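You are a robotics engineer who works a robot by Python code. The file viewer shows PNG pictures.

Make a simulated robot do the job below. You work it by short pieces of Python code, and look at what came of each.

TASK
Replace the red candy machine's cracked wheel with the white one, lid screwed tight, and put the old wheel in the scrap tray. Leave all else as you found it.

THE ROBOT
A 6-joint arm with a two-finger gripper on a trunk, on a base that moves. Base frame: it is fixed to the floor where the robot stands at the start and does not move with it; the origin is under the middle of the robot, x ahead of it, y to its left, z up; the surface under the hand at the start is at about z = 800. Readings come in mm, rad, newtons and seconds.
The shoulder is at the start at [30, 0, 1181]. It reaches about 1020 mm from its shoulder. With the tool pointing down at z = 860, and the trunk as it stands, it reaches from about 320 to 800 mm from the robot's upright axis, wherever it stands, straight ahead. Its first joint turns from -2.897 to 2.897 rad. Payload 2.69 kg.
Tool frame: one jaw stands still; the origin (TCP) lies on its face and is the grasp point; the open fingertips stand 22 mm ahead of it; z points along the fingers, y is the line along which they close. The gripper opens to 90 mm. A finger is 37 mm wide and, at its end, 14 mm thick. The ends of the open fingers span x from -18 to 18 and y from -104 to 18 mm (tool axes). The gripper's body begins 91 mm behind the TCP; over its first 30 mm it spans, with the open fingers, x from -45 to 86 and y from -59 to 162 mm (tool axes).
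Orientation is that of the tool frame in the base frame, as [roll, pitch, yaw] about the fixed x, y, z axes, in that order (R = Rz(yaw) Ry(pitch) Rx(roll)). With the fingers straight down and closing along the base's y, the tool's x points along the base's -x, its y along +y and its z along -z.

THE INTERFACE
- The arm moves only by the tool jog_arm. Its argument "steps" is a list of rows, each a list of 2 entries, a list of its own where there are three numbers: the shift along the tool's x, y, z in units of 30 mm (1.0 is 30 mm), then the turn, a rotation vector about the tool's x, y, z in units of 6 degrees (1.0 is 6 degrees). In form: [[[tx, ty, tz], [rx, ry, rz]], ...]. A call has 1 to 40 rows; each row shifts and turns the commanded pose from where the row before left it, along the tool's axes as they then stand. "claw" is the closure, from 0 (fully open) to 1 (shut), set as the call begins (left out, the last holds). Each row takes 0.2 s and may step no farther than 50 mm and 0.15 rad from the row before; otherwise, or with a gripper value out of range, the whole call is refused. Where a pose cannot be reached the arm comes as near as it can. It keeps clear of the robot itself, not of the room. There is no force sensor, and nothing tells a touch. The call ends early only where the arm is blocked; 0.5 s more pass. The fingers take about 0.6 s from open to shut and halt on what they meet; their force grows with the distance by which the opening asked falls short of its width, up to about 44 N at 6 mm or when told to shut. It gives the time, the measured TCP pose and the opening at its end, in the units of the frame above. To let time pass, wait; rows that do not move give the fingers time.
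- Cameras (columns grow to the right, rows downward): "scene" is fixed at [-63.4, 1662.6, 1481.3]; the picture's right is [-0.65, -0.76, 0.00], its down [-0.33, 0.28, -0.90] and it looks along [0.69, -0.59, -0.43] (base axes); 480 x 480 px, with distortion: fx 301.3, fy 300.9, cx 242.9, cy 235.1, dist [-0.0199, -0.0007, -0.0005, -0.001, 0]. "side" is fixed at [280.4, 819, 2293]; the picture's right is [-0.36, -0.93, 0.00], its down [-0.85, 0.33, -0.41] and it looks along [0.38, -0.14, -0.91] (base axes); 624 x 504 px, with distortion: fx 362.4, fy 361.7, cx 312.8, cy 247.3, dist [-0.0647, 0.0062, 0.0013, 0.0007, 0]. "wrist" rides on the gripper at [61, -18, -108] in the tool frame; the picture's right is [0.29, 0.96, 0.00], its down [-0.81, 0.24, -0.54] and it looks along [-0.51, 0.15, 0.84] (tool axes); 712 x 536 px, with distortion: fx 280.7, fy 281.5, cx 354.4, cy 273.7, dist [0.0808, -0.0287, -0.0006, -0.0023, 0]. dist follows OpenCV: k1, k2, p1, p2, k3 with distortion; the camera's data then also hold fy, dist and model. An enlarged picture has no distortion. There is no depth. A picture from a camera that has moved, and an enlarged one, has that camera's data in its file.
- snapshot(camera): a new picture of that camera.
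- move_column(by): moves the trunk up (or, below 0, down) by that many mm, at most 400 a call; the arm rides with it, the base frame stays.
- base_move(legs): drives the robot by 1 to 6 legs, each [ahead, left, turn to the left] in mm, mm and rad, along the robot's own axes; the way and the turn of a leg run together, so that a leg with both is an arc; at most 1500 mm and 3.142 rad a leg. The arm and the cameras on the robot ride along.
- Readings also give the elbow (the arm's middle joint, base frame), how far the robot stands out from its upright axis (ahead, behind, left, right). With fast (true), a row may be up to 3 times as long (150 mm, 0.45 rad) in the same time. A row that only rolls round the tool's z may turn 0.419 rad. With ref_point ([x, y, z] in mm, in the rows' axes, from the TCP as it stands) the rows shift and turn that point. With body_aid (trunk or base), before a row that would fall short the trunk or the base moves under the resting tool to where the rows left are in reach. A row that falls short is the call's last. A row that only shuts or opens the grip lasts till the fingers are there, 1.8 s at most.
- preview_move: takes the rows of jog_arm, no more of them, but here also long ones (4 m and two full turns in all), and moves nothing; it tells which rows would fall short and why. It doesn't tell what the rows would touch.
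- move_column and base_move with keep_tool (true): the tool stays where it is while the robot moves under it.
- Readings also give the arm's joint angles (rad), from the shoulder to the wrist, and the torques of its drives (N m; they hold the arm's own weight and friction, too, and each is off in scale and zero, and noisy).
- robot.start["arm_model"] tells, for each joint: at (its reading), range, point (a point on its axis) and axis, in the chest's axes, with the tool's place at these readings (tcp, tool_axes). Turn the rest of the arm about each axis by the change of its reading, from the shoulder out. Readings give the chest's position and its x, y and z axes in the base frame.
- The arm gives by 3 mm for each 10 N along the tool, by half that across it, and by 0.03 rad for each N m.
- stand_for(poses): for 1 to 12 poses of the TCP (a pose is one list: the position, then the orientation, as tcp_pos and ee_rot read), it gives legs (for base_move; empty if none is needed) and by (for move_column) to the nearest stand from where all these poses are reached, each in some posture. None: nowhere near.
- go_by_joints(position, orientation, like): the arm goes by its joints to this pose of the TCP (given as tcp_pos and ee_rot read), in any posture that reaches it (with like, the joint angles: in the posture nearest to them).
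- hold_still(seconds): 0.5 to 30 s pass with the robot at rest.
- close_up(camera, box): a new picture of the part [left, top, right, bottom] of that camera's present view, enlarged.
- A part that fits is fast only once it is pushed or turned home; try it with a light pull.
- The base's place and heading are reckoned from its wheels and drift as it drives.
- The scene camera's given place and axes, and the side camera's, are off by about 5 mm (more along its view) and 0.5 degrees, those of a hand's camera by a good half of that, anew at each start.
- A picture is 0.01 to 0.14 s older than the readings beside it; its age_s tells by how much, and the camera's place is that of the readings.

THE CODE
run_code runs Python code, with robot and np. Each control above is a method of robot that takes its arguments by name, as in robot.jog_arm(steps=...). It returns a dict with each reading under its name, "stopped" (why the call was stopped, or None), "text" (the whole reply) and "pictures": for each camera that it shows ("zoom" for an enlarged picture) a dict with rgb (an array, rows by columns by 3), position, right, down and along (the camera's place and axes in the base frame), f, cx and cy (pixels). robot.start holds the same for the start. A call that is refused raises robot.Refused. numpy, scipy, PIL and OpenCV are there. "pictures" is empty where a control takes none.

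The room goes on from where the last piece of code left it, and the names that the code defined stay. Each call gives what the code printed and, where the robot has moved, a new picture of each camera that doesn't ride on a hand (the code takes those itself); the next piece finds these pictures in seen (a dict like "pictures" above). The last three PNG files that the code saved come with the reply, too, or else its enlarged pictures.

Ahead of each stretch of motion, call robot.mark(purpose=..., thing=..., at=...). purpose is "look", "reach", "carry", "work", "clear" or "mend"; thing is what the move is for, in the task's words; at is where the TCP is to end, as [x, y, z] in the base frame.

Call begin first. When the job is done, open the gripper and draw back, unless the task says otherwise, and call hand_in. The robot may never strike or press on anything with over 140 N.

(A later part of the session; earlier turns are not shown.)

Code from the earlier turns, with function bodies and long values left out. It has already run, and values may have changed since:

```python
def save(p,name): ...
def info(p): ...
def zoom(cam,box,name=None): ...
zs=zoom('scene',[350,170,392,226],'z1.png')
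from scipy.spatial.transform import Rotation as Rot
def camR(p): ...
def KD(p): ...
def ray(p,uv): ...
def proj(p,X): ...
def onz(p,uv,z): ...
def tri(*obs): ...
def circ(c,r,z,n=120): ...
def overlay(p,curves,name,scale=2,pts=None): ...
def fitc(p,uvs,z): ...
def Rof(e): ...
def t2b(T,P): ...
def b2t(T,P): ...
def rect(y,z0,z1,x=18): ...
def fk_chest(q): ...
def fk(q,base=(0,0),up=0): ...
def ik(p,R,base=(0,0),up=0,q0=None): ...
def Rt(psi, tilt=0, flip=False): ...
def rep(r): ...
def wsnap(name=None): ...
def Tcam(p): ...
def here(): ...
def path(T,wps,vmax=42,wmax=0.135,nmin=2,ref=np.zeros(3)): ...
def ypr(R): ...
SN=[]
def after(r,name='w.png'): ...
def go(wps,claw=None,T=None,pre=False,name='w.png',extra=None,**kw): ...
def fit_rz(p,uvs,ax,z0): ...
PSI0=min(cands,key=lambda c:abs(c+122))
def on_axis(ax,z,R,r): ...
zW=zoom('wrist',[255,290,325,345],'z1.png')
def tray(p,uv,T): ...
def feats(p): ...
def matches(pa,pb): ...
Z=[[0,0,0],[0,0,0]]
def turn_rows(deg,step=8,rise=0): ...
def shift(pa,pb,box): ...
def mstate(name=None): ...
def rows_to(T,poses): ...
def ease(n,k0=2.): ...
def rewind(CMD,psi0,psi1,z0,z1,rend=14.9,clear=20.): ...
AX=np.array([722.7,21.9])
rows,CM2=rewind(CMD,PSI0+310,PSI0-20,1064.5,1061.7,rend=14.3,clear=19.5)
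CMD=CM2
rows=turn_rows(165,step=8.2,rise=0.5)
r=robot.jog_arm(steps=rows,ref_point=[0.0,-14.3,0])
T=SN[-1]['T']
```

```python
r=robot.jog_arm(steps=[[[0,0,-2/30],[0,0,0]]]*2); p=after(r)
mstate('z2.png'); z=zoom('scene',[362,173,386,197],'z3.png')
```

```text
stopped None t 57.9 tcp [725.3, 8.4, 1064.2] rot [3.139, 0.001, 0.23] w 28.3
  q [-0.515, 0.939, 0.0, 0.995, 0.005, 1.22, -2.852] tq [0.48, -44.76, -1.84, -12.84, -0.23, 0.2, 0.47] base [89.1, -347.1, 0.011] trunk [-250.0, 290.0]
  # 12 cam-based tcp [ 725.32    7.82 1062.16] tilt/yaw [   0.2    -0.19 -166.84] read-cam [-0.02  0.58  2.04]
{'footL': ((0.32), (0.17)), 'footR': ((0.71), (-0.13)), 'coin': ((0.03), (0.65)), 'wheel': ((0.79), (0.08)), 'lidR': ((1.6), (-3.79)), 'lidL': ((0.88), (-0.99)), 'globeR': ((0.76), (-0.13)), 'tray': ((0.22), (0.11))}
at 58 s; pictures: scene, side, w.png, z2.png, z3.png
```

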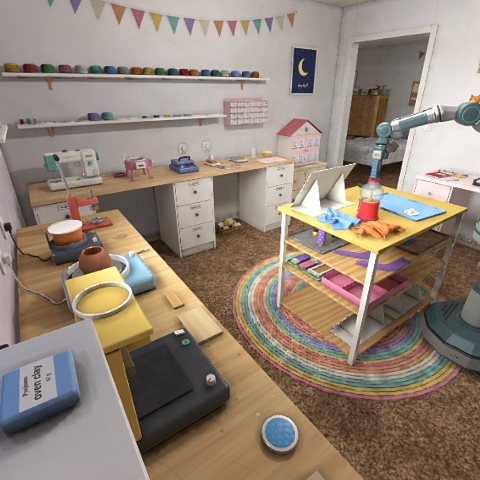

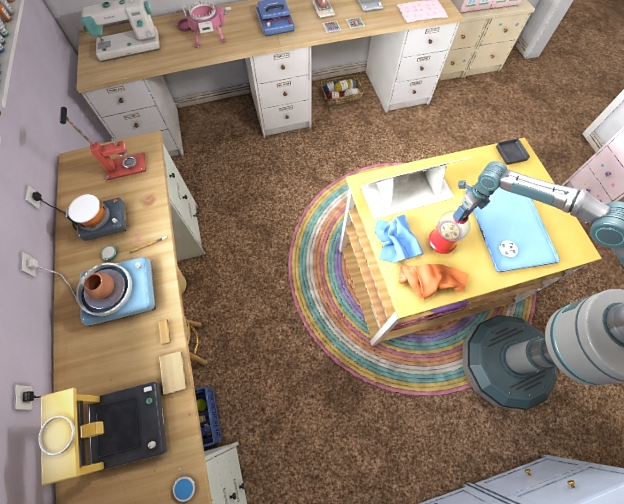

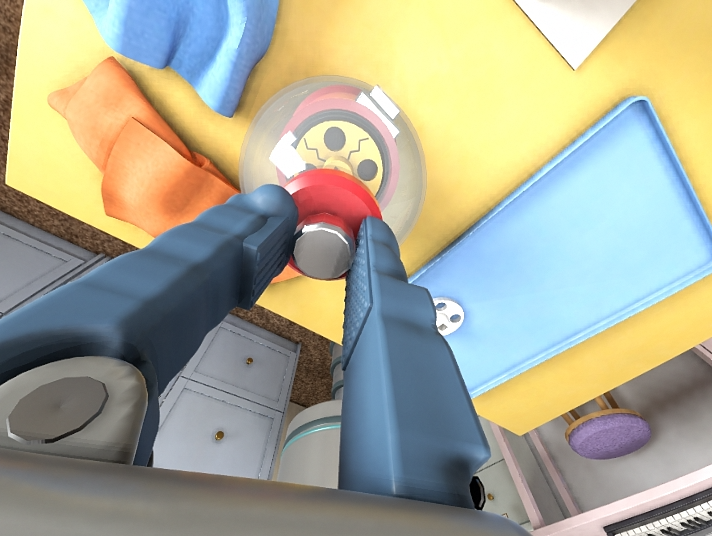

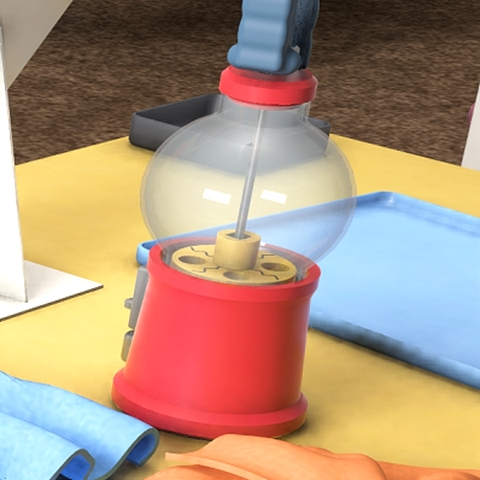

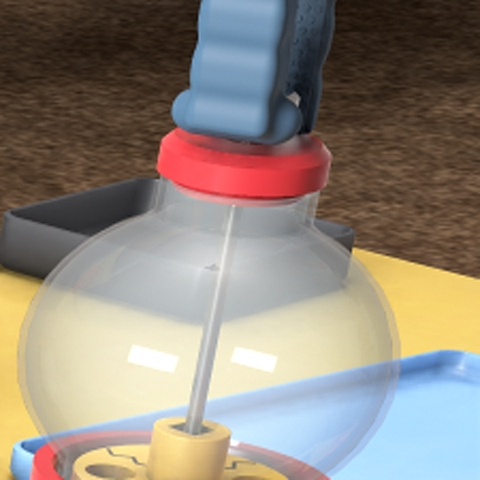

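```python
AX=np.array([722.6,21.9])
CMD=(np.array([726.3,6.7,1071.2]),Rt(PSI0+310))
rows,CM2=rewind(CMD,PSI0+310,PSI0-20,1067,1063.5,rend=14.9,clear=19.5)
robot.mark(purpose='work',thing="unscrew the lid: take the knob anew",at=list(CM2[0]))
r=robot.jog_arm(steps=rows,claw=0.52,fast=True); p=after(r); CMD=CM2
T=SN[-1]['T']; print(CMD[0],b2t(T,[*AX,1058]))
zB6=zoom('wrist',[220,160,420,360],'z1.png'); mstate(); z=zoom('scene',[362,173,386,197],'z3.png')
```

```text
stopped None t 62.9 tcp [732.1, 12.2, 1063.7] rot [3.141, 0.003, 0.745] w 43.7
  q [-0.513, 0.974, 0.0, 0.93, 0.009, 1.251, 2.913] tq [-2.6, -32.27, -1.99, -6.12, 0.63, 0.24, 0.36] base [89.1, -347.1, 0.011] trunk [-250.0, 290.0]
  # 13 cam-based tcp [ 732.68   11.86 1063.31] tilt/yaw [  -0.11   -0.23 -137.26] read-cam [-0.58  0.34  0.39]
[ 732.73   10.98 1063.5 ] [[ -0.57 -14.21   5.34]]
{'footL': ((0.37), (0.14)), 'footR': ((0.47), (0.14)), 'coin': ((0.04), (0.65)), 'wheel': ((0.9), (0.1)), 'lidR': ((2.77), (-12.0)), 'lidL': ((0.9), (-1.21)), 'globeR': ((0.61), (-0.12)), 'tray': ((0.17), (0.09))}
at 63 s; pictures: scene, side, w.png, z1.png, z3.png
```

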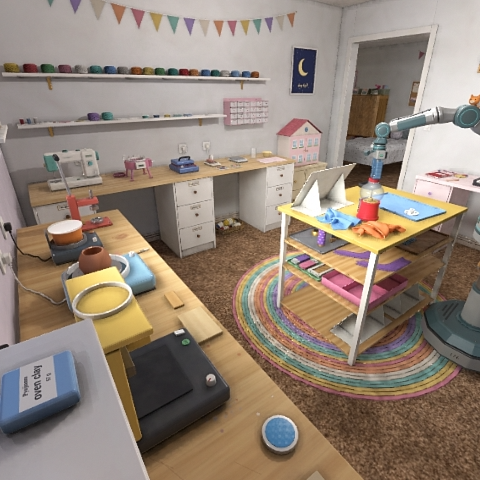

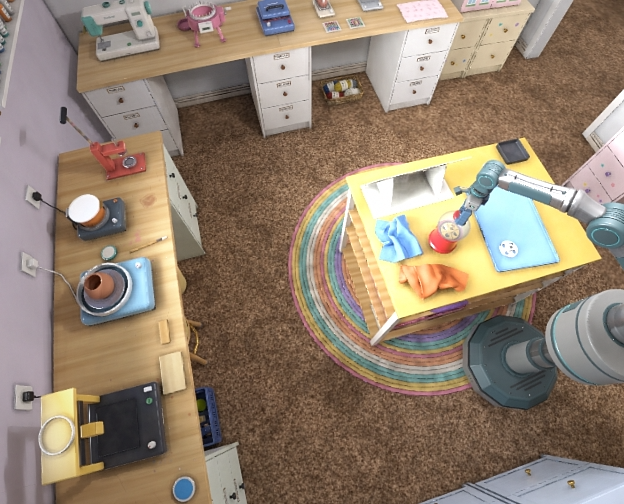

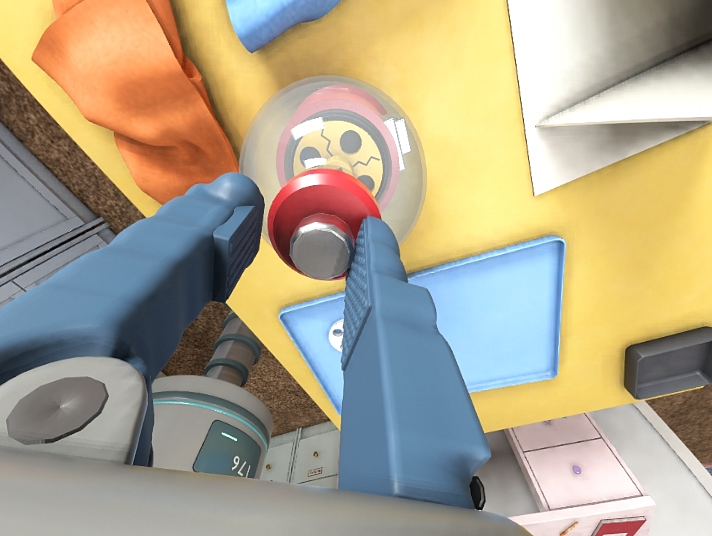

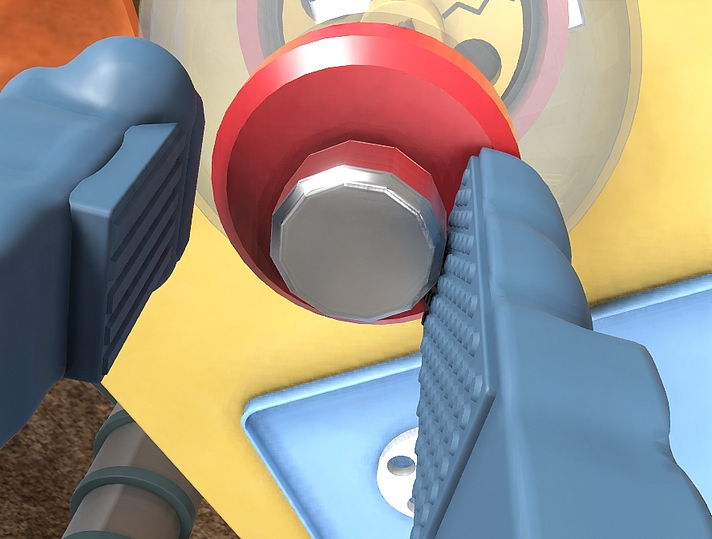

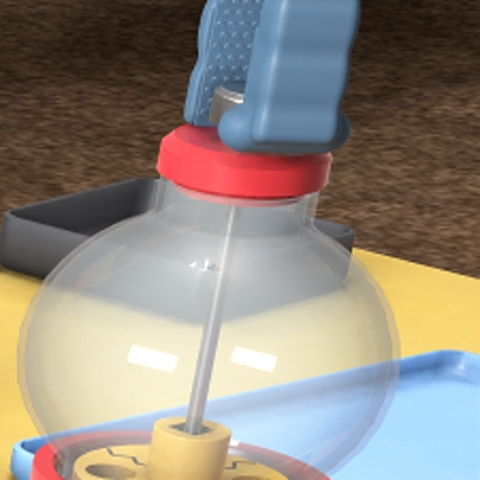

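```python
robot.mark(purpose='work',thing="unscrew the lid",at=list(on_axis(AX,1069,Rt(PSI0+145),14.5)))
rows=[Z,[[0,0,-3/30],[0,0,-0.5]]]+turn_rows(162,step=8.2,rise=3)
r=robot.jog_arm(steps=rows,ref_point=[-0.3,-14.5,0],claw=1.0); p=after(r)
T=SN[-1]['T']; print('knob axis',t2b(T,[-0.3,-14.5,7]))
mstate('z2.png'); z=zoom('scene',[362,173,386,197],'z3.png')
```

```text
stopped None t 68.3 tcp [715.4, 35.0, 1064.3] rot [3.135, -0.003, -2.654] w 28.4
  q [-0.552, 0.953, 0.0, 0.965, 0.014, 1.232, 0.065] tq [-3.86, -44.37, -1.81, -11.91, 0.94, 0.27, 0.48] base [89.1, -347.1, 0.011] trunk [-250.0, 290.0]
  # 14 cam-based tcp [ 715.07   34.41 1063.72] tilt/yaw [ 0.21 -0.05 27.98] read-cam [0.33 0.59 0.58]
knob axis [[ 722.13   21.78 1056.66]]
{'footL': ((0.17), (0.1)), 'footR': ((0.54), (-0.33)), 'coin': ((-0.12), (0.37)), 'wheel': ((0.53), (-0.01)), 'lidR': ((1.39), (-4.31)), 'lidL': ((0.73), (-1.99)), 'globeR': ((0.22), (-0.05)), 'tray': ((0.04), (0.03))}
at 68 s; pictures: scene, side, w.png, z2.png, z3.png
```

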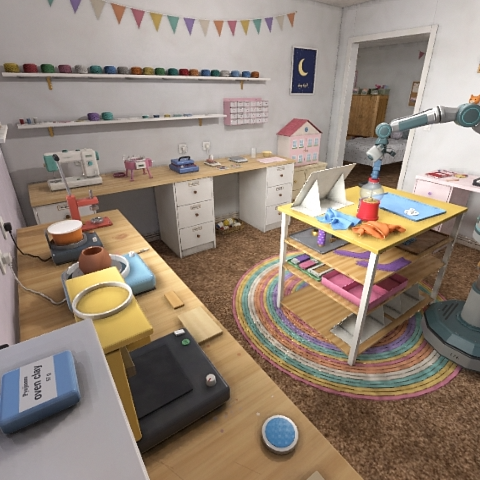

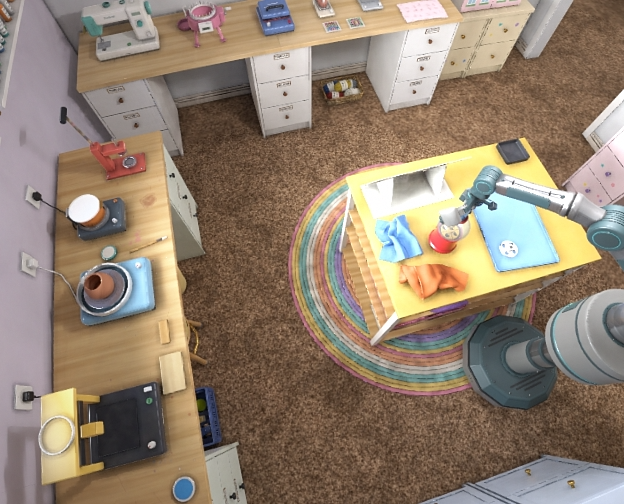

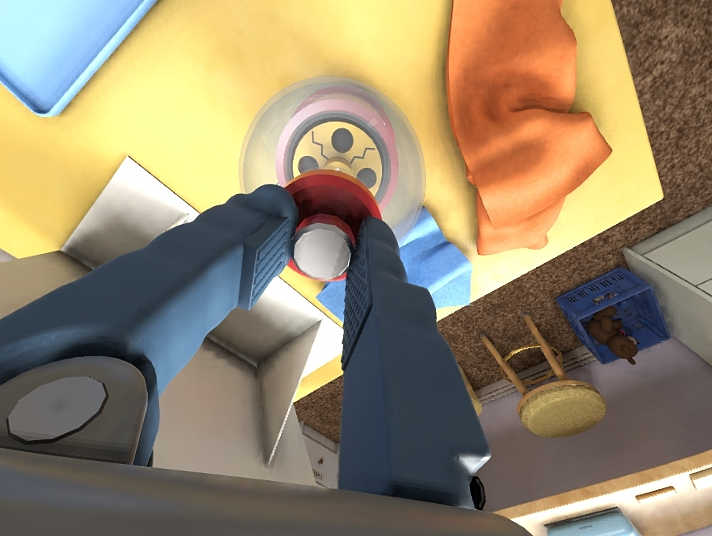

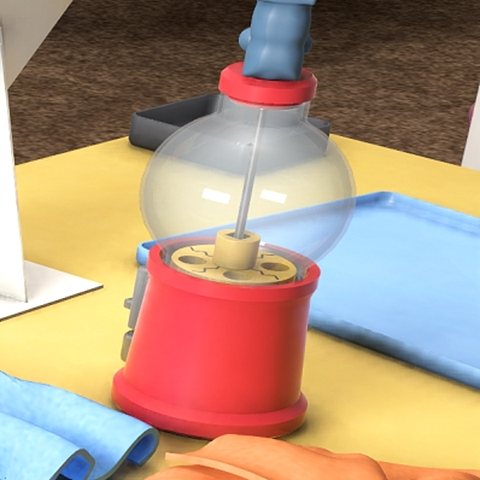

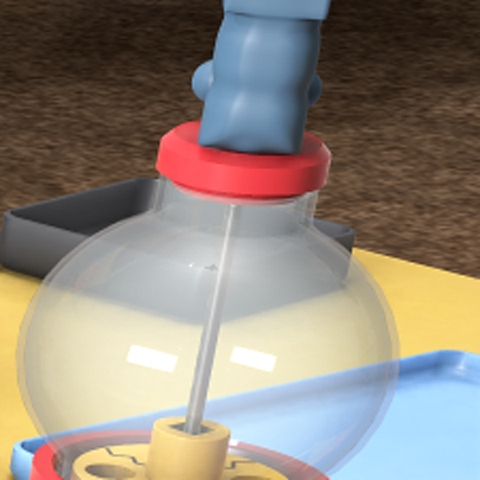

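```python
rows=turn_rows(165,step=8.2,rise=0); rows[0][0][2]=1.0/30; rows[0][0][1]=-0.5/30
r=robot.jog_arm(steps=rows,ref_point=[-0.3,-14.5,0]); p=after(r)
T=SN[-1]['T']; print('knob axis',t2b(T,[-0.3,-14.5,7]))
mstate('z2.png'); z=zoom('scene',[362,173,386,197],'z3.png')
```

```text
stopped None t 73.0 tcp [726.7, 9.2, 1063.9] rot [3.135, 0.006, 0.231] w 28.4
  q [-0.515, 0.946, 0.0, 0.977, 0.003, 1.236, -2.854] tq [-2.95, -41.69, -1.84, -11.13, 0.74, 0.12, 0.4] base [89.1, -347.1, 0.011] trunk [-250.0, 290.0]
  # 15 cam-based tcp [ 725.23    8.19 1063.77] tilt/yaw [   0.3    -0.44 -166.79] read-cam [1.47 1.01 0.13]
knob axis [[ 721.58   22.19 1056.69]]
{'footL': ((0.12), (0.16)), 'footR': ((0.4), (-0.0)), 'coin': ((-0.14), (0.46)), 'wheel': ((0.53), (0.03)), 'lidR': ((1.47), (-5.03)), 'lidL': ((0.79), (-2.17)), 'globeR': ((0.23), (-0.04)), 'tray': ((0.06), (0.04))}
at 73 s; pictures: scene, side, w.png, z2.png, z3.png
```

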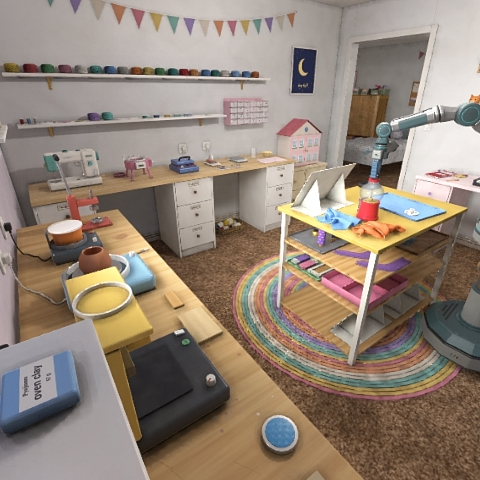

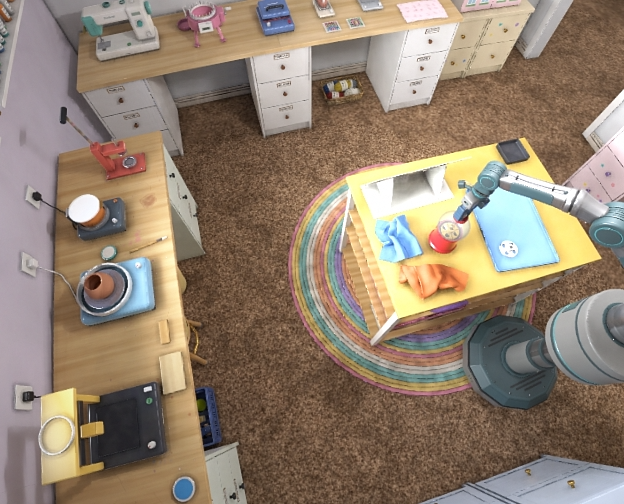

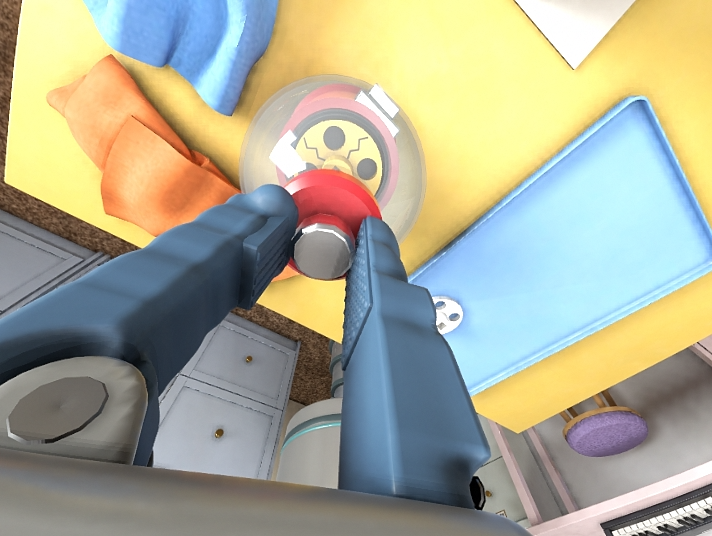

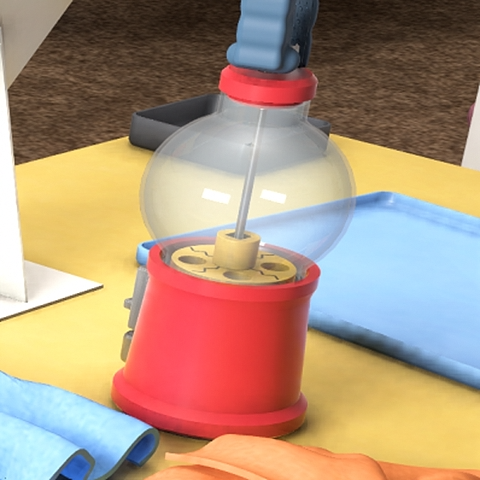

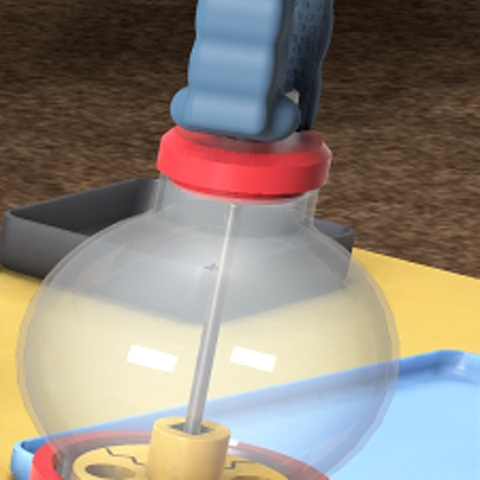

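```python
z=zoom('scene',[368,179,380,191],'z2.png')
# commanded pose, carried forward from the last rewind
def apply_rows(T,rows,ref=(0,0,0)):
    p,R=T; ref=np.array(ref,float); c=p+R@ref
    for t,w_ in rows:
        c=c+R@(np.array(t)*30); R=R@Rot.from_rotvec(np.radians(np.array(w_,float)*6)).as_matrix()
    return c-R@ref,R
CMD=apply_rows(CMD,[Z,[[0,0,-3/30],[0,0,-0.5]]]+turn_rows(162,step=8.2,rise=3),[-0.3,-14.5,0])
CMD=apply_rows(CMD,rows,[-0.3,-14.5,0]); print(CMD[0],ypr(CMD[1]))
AX=np.array([722.7,22.0])
rows,CM2=rewind(CMD,PSI0+310,PSI0-20,1067,1064.3,rend=14.9,clear=19.5)
robot.mark(purpose='work',thing="unscrew the lid: take the knob anew",at=list(CM2[0]))
r=robot.jog_arm(steps=rows,claw=0.52,fast=True); p=after(r); CMD=CM2
T=SN[-1]['T']; print(CMD[0],b2t(T,[*AX,1058]))
zB6=zoom('wrist',[220,160,420,360],'z1.png'); mstate(); z=zoom('scene',[362,173,386,197],'z3.png')
```

```text
[ 726.4     6.89 1068.5 ] [   0.      0.   -167.15]
stopped None t 77.9 tcp [732.9, 12.9, 1063.7] rot [3.141, 0.002, 0.748] w 43.6
  q [-0.515, 0.976, 0.0, 0.925, 0.007, 1.253, 2.911] tq [-3.96, -32.83, -1.86, -6.5, 0.87, 0.01, 0.41] base [89.1, -347.1, 0.011] trunk [-250.0, 290.0]
  # 16 cam-based tcp [ 733.56   11.9  1063.65] tilt/yaw [  -0.01   -0.15 -137.22] read-cam [-0.66  1.    0.05]
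[ 732.83   11.08 1064.3 ] [[ -1.1  -14.79   5.66]]
{'footL': ((0.14), (0.13)), 'footR': ((0.18), (-0.09)), 'coin': ((-0.14), (0.46)), 'wheel': ((0.56), (0.06)), 'lidR': ((2.35), (-12.0)), 'lidL': ((0.8), (-2.31)), 'globeR': ((0.21), (-0.04)), 'tray': ((0.07), (0.05))}
at 78 s; pictures: scene, side, w.png, z1.png, z3.png
```

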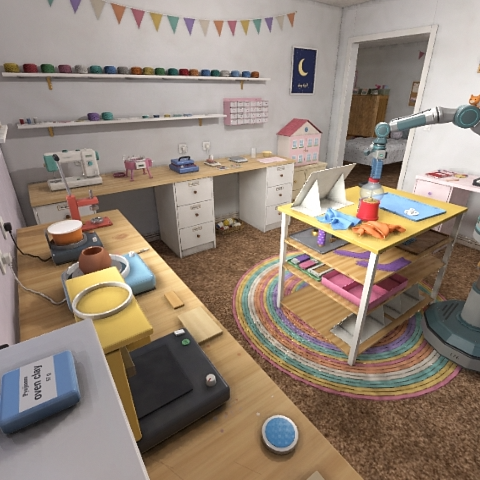

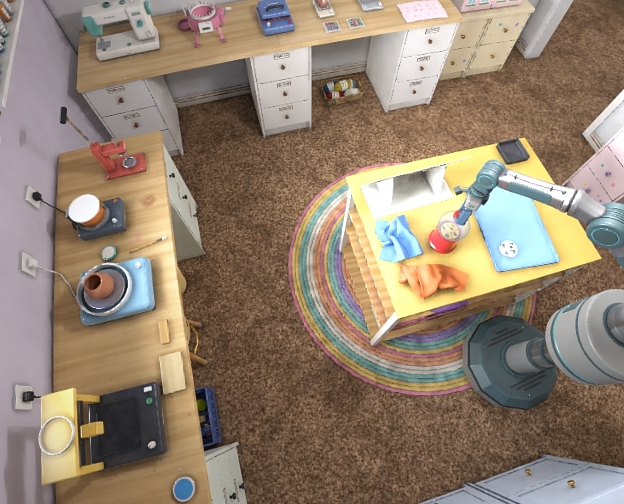

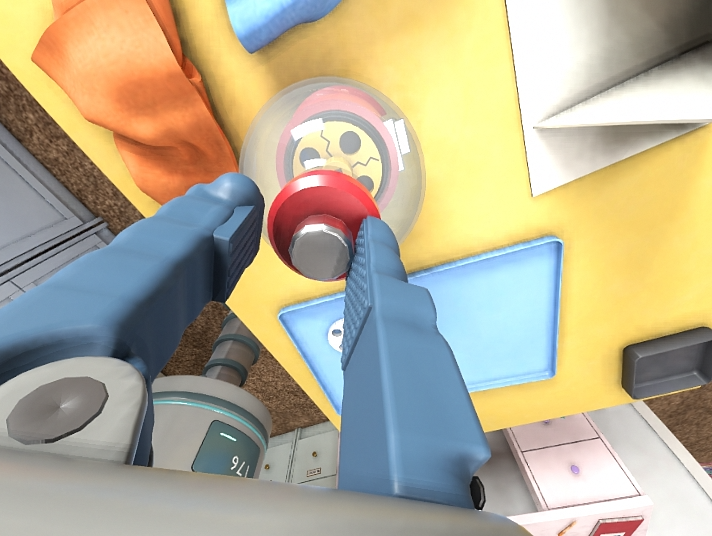

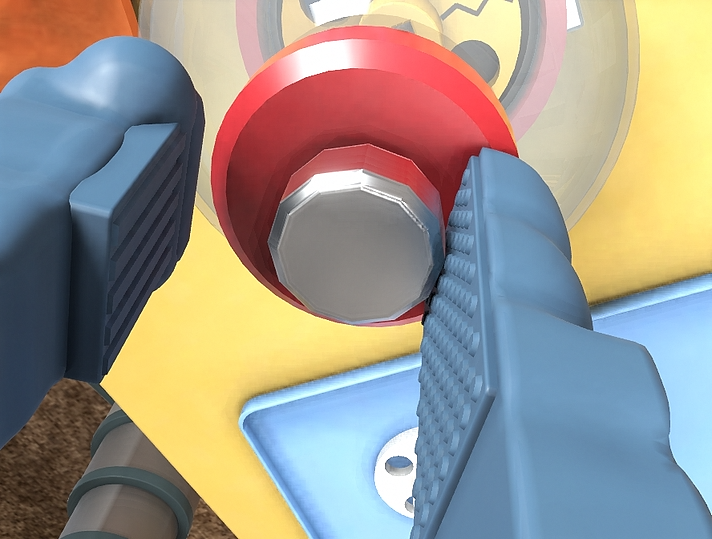

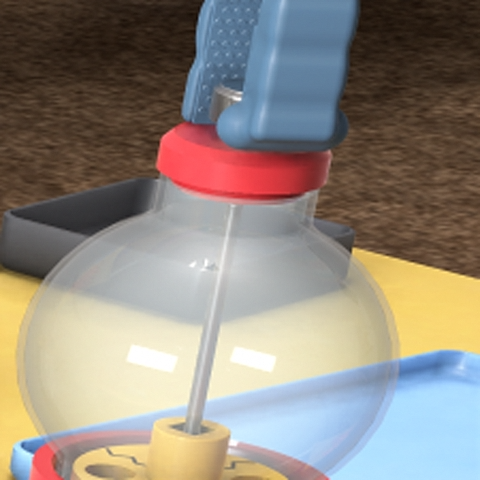

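```python
robot.mark(purpose='work',thing="unscrew the lid",at=list(on_axis(AX,1069,Rt(PSI0+145),14.5)))
rows=[Z,[[0,0.4/30,-2.5/30],[0,0,-0.5]]]+turn_rows(162,step=8.2,rise=2); REF=[-0.6,-14.5,0]
r=robot.jog_arm(steps=rows,ref_point=REF,claw=1.0); p=after(r); CMD=apply_rows(CMD,rows,REF)
T=SN[-1]['T']; print(CMD[0],'knob axis',t2b(T,np.array(REF)+[0,0,7]))
mstate('z2.png'); z=zoom('scene',[362,173,386,197],'z3.png')
```

```text
stopped None t 83.3 tcp [715.7, 34.8, 1064.8] rot [3.138, 0.0, -2.655] w 28.5
  q [-0.552, 0.956, 0.0, 0.958, 0.012, 1.237, 0.066] tq [-3.06, -40.98, -1.91, -11.52, 0.6, -0.32, 0.33] base [89.1, -347.1, 0.011] trunk [-250.0, 290.0]
  # 17 cam-based tcp [ 714.92   33.93 1064.82] tilt/yaw [ 0.1   0.01 27.92] read-cam [ 0.78  0.87 -0.02]
[ 715.5    33.55 1068.8 ] knob axis [[ 722.24   21.41 1057.8 ]]
{'footL': ((0.08), (0.11)), 'footR': ((0.35), (-0.08)), 'coin': ((-0.3), (0.38)), 'wheel': ((0.37), (-0.03)), 'lidR': ((1.51), (-5.64)), 'lidL': ((0.72), (-2.7)), 'globeR': ((0.08), (-0.04)), 'tray': ((0.01), (0.01))}
at 83 s; pictures: scene, side, w.png, z2.png, z3.png
```

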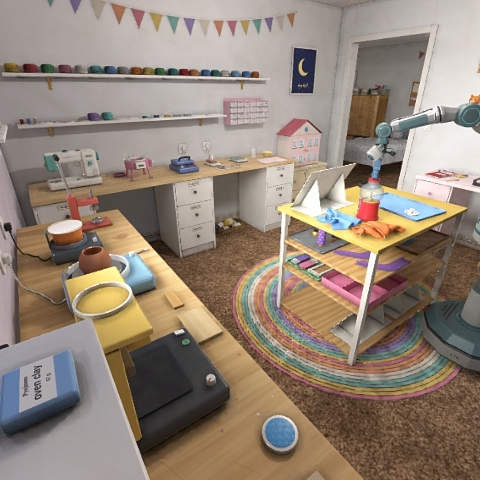

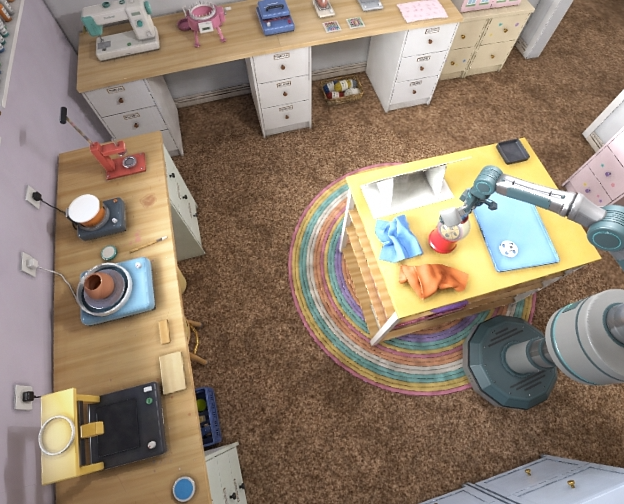

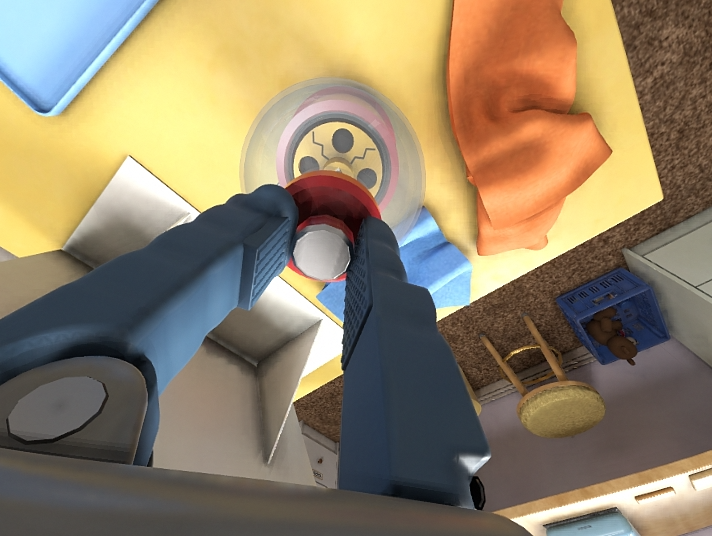

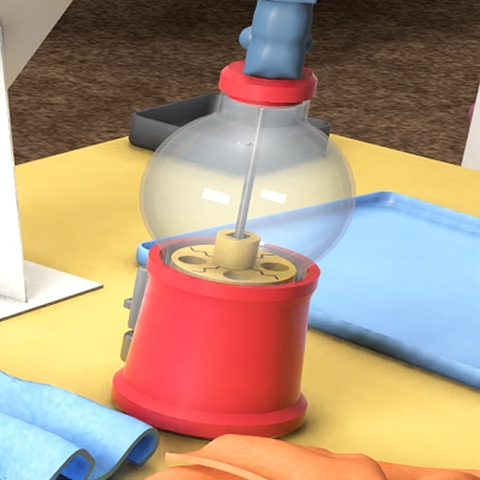

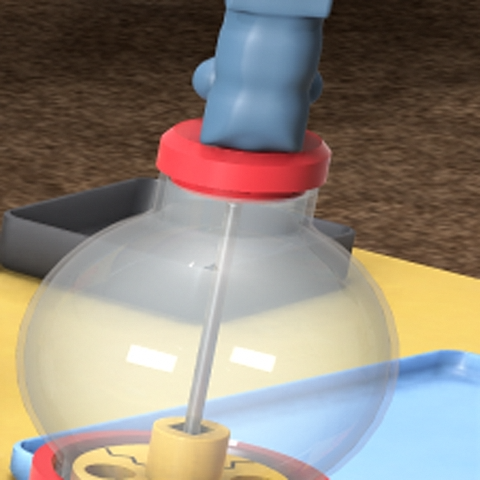

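```python
rows=turn_rows(165,step=8.2,rise=0.5)
r=robot.jog_arm(steps=rows,ref_point=REF); p=after(r); CMD=apply_rows(CMD,rows,REF)
T=SN[-1]['T']; print(CMD[0],'knob axis',t2b(T,np.array(REF)+[0,0,7]))
mstate('z2.png'); z=zoom('scene',[362,173,386,197],'z3.png'); z=zoom('wrist',[290,110,390,200],'z1.png')
```

```text
stopped None t 88.0 tcp [725.6, 8.6, 1068.6] rot [3.134, 0.002, 0.226] w 28.5
  q [-0.517, 0.946, 0.0, 0.972, 0.002, 1.239, -2.845] tq [-2.79, -33.98, -1.89, -6.54, 0.84, 0.37, 0.38] base [89.1, -347.1, 0.011] trunk [-250.0, 290.0]
  # 18 cam-based tcp [ 725.6     9.4  1068.14] tilt/yaw [   0.4    -0.2  -166.99] read-cam [ 0.   -0.8   0.46]
[ 726.61    7.   1069.3 ] knob axis [[ 721.73   23.34 1061.04]]
{'footL': ((0.07), (0.15)), 'footR': ((0.22), (-0.07)), 'coin': ((-0.24), (0.41)), 'wheel': ((0.5), (0.04)), 'lidR': ((3.12), (-9.3)), 'lidL': ((0.94), (-1.19)), 'globeR': ((0.2), (-0.03)), 'tray': ((0.07), (0.05))}
at 88 s; pictures: scene, side, z2.png, z3.png, z1.png
```

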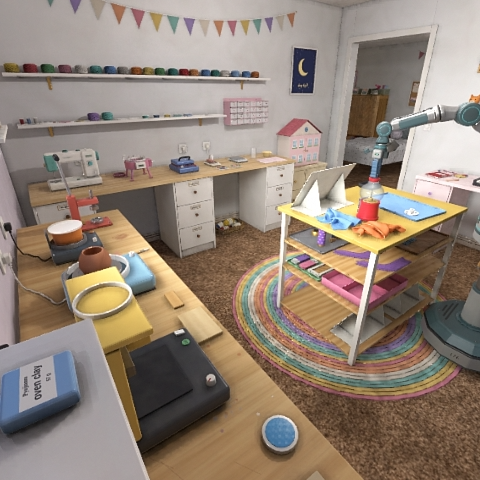

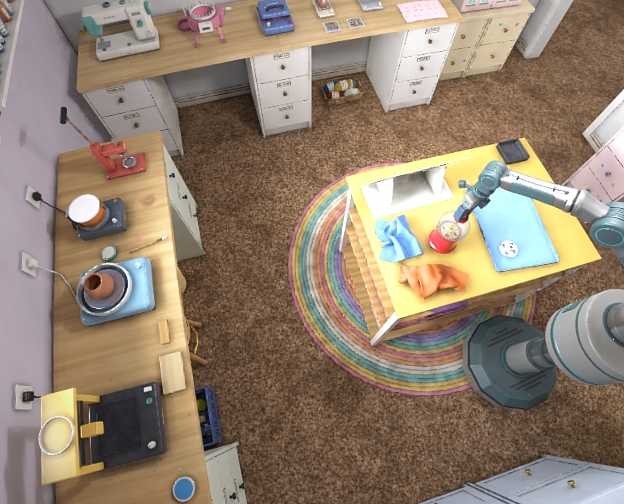

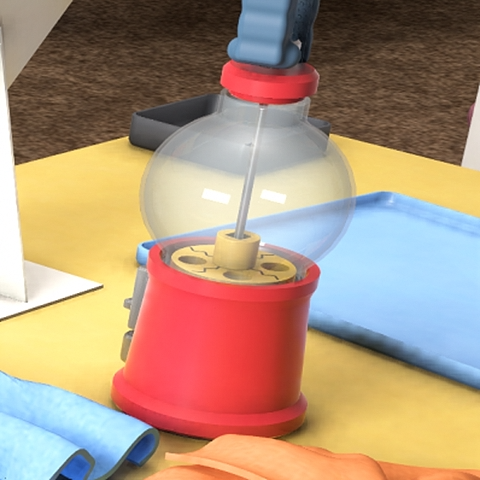

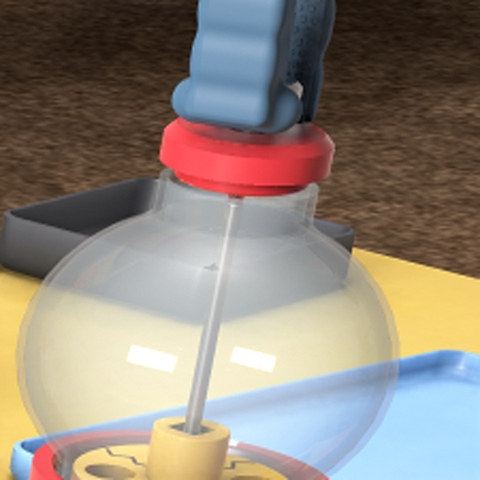

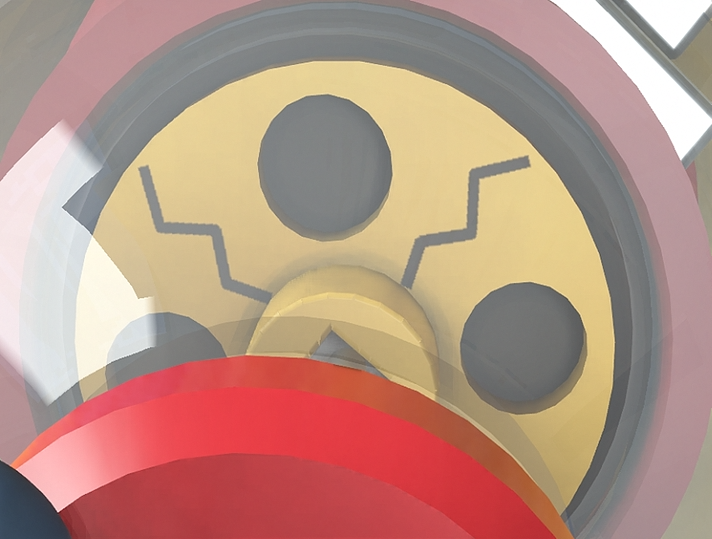

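```python
LID=np.array([690,-290.])
robot.mark(purpose='carry',thing="the lid, to the blue tray",at=[690,-290,840])
def goc(wps,claw=None,name='w.png',extra=None,lead=0,**kw):
    global CMD
    rows=[Z]*lead+path(CMD,wps,**kw)
    pv=robot.preview_move(steps=rows)['text']
    print(len(rows),'rows;',pv[:300])
    if 'every row is in reach' not in pv and not (extra and 'body_aid' in extra): raise Exception('not in reach')
    a=dict(steps=rows); a.update(extra or {})
    if claw is not None: a['claw']=claw
    r=robot.jog_arm(**a); CMD=(np.array(wps[-1][0],float),wps[-1][1])
    p=after(r,name); print('  cmd',CMD[0],'cam-cmd',SN[-1]['T'][0]-CMD[0],np.degrees(Rot.from_matrix(SN[-1]['T'][1]@CMD[1].T).as_rotvec())); return p
p=goc([(CMD[0]+[0,0,32],CMD[1])],vmax=15)
mstate('z2.png'); zk3=zoom('scene',[360,168,388,196],'z3.png'); zd3=zoom('side',[435,200,480,245],'z1.png')
```

```text
4 rows; every row is in reach
stopped None t 89.2 tcp [726.1, 9.4, 1100.2] rot [3.137, 0.002, 0.224] w 28.5
  q [-0.513, 0.925, 0.0, 0.925, 0.005, 1.307, -2.847] tq [-1.95, -33.16, -1.88, -6.91, 0.34, 0.15, 0.4] base [89.1, -347.1, 0.011] trunk [-250.0, 290.0]
  # 19 cam-based tcp [ 726.4     8.02 1099.6 ] tilt/yaw [   0.16   -0.32 -167.12] read-cam [-0.3   1.38  0.6 ]
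  cmd [ 726.61    7.   1101.3 ] cam-cmd [-0.22  1.01 -1.7 ] [-0.23  0.28  0.03]
{'footL': ((0.09), (0.13)), 'footR': ((0.28), (-0.08)), 'coin': ((-0.24), (0.44)), 'wheel': ((0.53), (0.05)), 'lidR': ((-10.08), (12.0)), 'lidL': ((-4.39), (12.0)), 'globeR': ((0.2), (-0.03)), 'tray': ((0.08), (0.06))}
at 89 s; pictures: scene, side, z2.png, z3.png, z1.png
```

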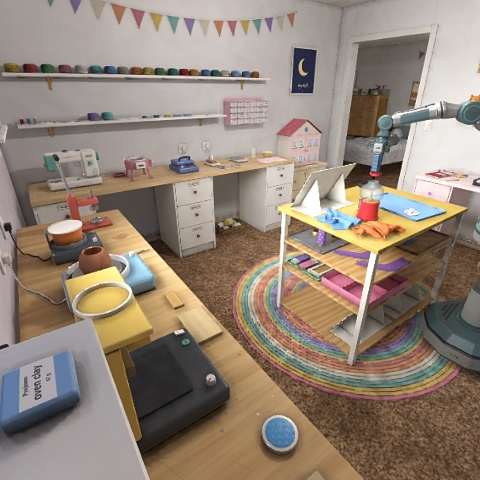

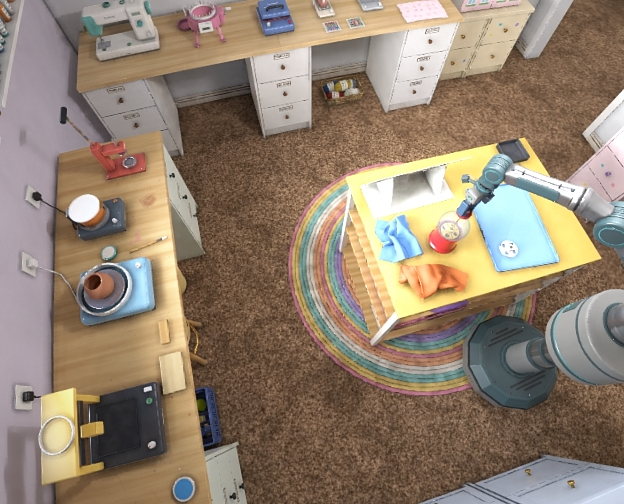

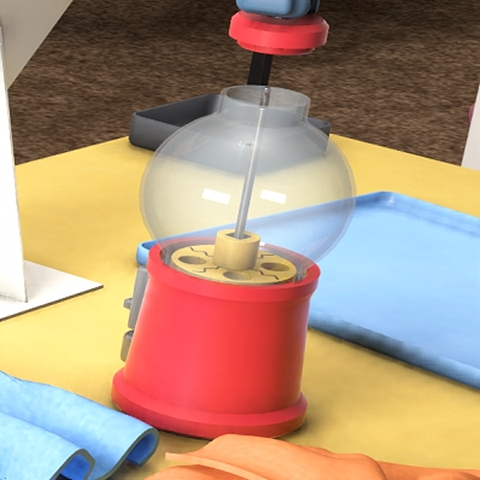

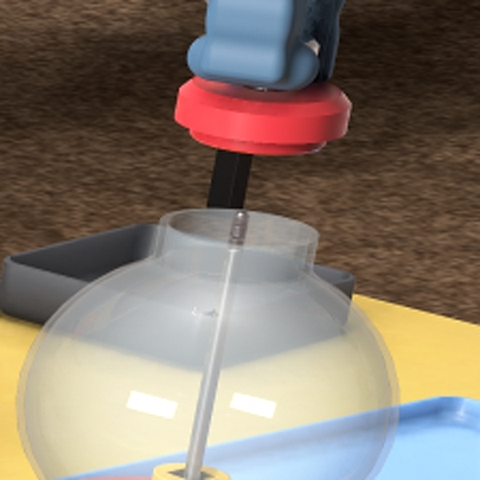

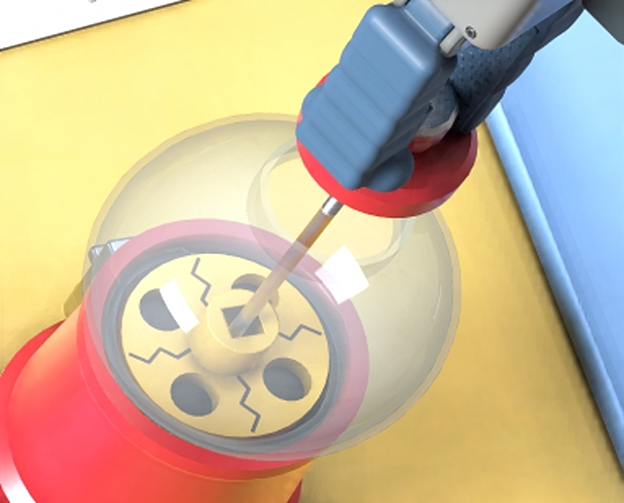

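```python
def on_axis_z(p,uv,ax):
    o,d=ray(p,uv); s=((np.array(ax)-o[:2])@d[:2])/(d[:2]@d[:2]); X=o+s*d; return X[2],np.cross(d[:2]/np.linalg.norm(d[:2]),X[:2]-ax)
axs=np.array([717.7,23.5])
print('hub top (zs)',on_axis_z(zs,(238,236),axs),'knob top',on_axis_z(zs,(273,50),axs))
print('rod top',on_axis_z(zk3,(242,210),axs),'thread start',on_axis_z(zk3,(236,245),axs),'neck top',on_axis_z(zk3,(239,227),axs))
o2=np.array([-5.0,1.5,7.3])
T=SN[-1]['T']; c=t2b(T,[-0.6,-14.5,0])[0]; print(c)
cur=[circ(AX,27.5,1024)+o2,circ(AX,27.5,1013)+o2,circ(AX,3,1030)+o2,circ(c,30,c[2]-36)+o2,circ(c,24,c[2]-41)+o2,circ(c,30,c[2]-27.5)+o2]
overlay(zk3,cur,'z1.png')
zg5=zoom('scene',[354,175,390,211])
def sph(r,zc,n=9): return [circ(AX,r*np.cos(a),zc+r*np.sin(a))+o2 for a in np.radians(np.linspace(-50,65,n))]
overlay(zg5,sph(67.5,957),'z2.png')
```

```text
hub top (zs) (np.float64(934.1010655755965), array(0.69)) knob top (np.float64(1061.3950732173707), array(1.05))
rod top (np.float64(1037.3815190395821), array(0.68)) thread start (np.float64(1024.0965654197498), array(0.44)) neck top (np.float64(1030.9366130427875), array(0.59))
[ 722.58   22.02 1099.56]
at 89 s; pictures: z1.png, z2.png
```

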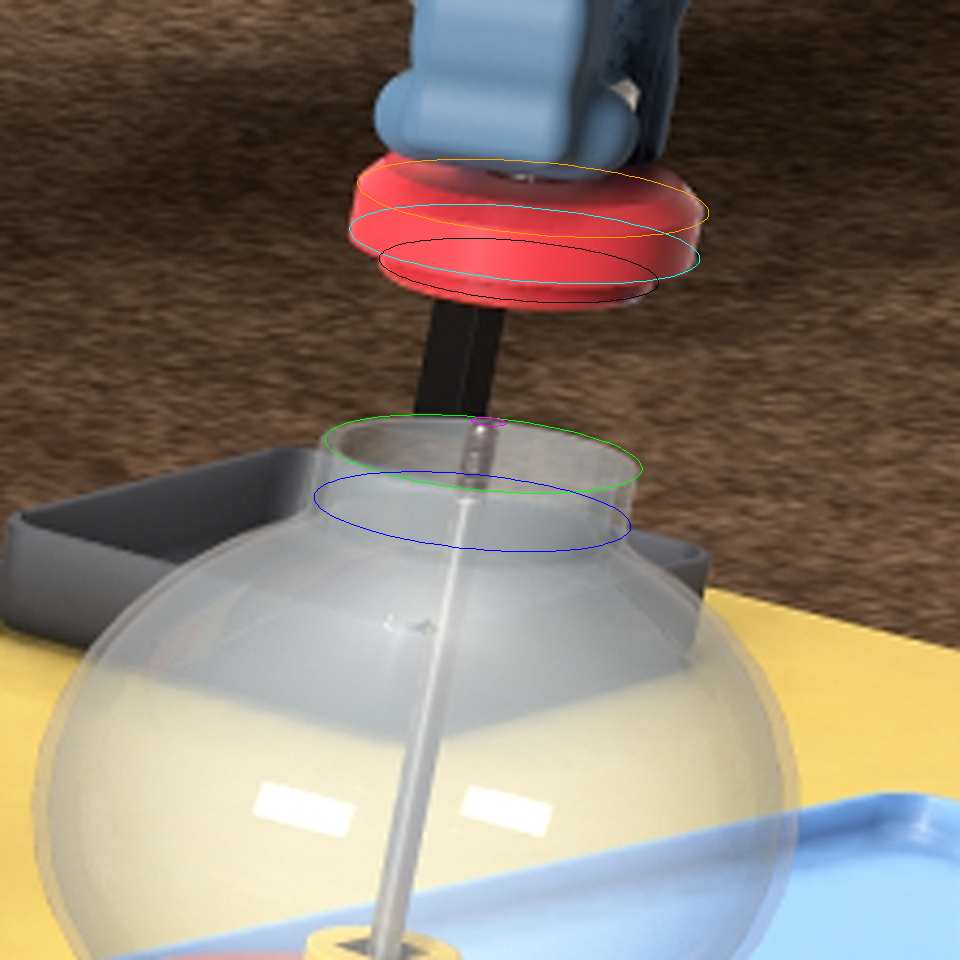

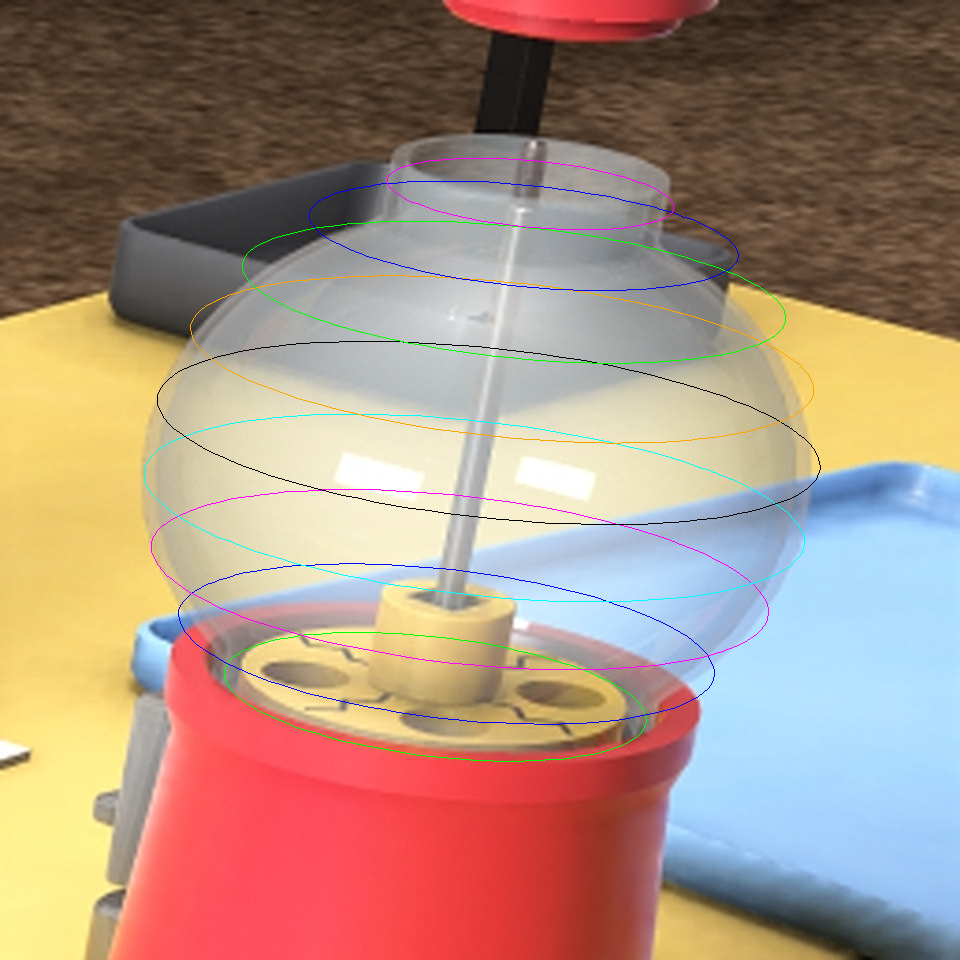

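```python
PSL=145.
def P3(xy,z,R,r,x=0): return np.array([xy[0],xy[1],z])+R@np.array([x,r,0.])
R1,R2,R3=Rt(180),Rt(152),Rt(PSL)
p=goc([(P3((712,-90),1088,R1,14.5),R1),(P3((694,-258),925,R2,14.5),R2),(P3(LID,866,R3,14.5),R3)],vmax=38)
zl=zoom('scene',[385,175,425,220],'z2.png'); zl2=zoom('wrist',[200,100,460,340],'z1.png')
```

```text
14 rows; every row is in reach
stopped None t 93.1 tcp [681.6, -299.9, 865.6] rot [3.134, 0.004, -0.61] w 28.5
  q [-0.08, 0.93, 0.0, 1.662, -0.003, 0.571, -2.443] tq [-2.57, -29.95, -1.93, -3.25, 0.31, 0.21, 0.46] base [89.1, -347.1, 0.011] trunk [-250.0, 290.0]
  # 20 cam-based tcp [ 682.57 -300.28  865.61] tilt/yaw [  0.33  -0.19 145.11] read-cam [-0.97  0.38 -0.01]
  cmd [ 681.68 -301.88  866.  ] cam-cmd [ 0.89  1.6  -0.39] [-0.17  0.34  0.11]
at 93 s; pictures: scene, side, w.png, z2.png, z1.png
```

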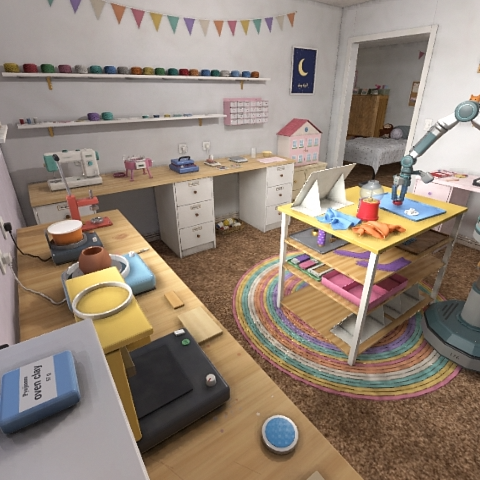

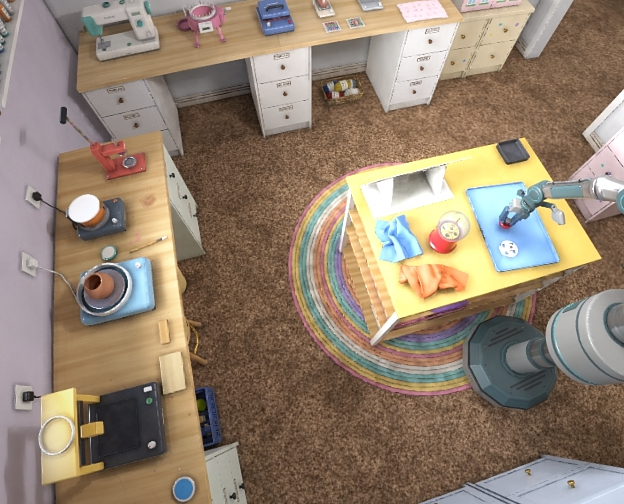

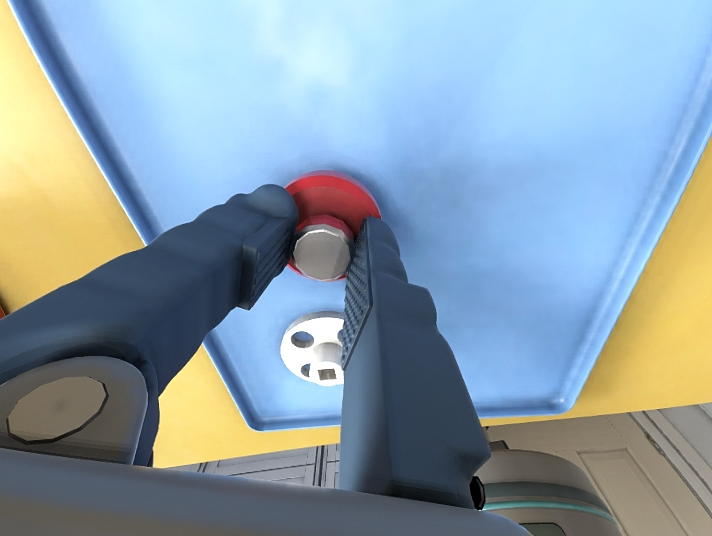

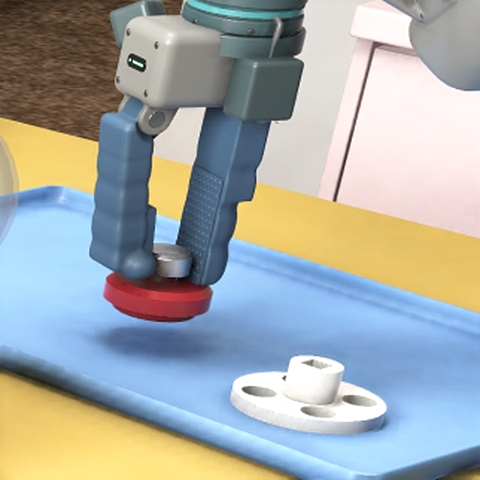

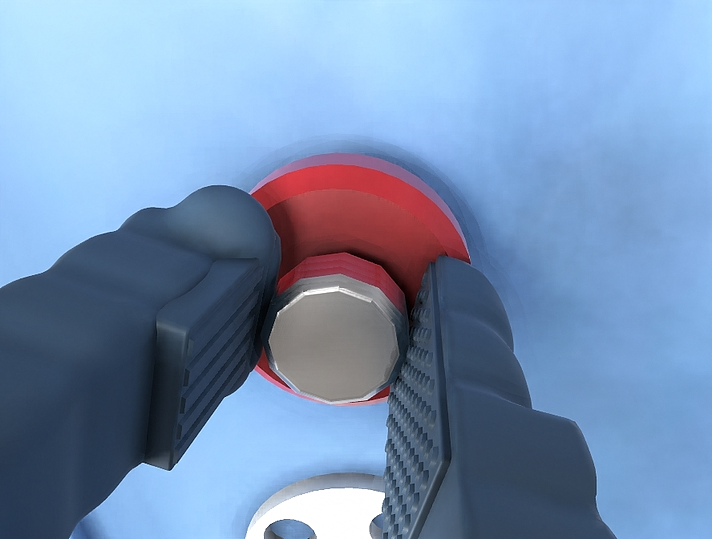

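```python
zW2=zoom('wrist',[270,300,360,395],'z1.png')
for s in (zW,): 
    print(fitc(s,[(134,270),(150,215),(200,165),(270,138),(340,133),(420,148),(495,190),(550,250),(568,320),(548,385),(490,435),(400,457),(300,448),(210,400),(155,335)],810))
```

```text
(array([ 575.53, -245.47,   39.74]), np.float64(0.830365512143274))
at 93 s; pictures: z1.png
```

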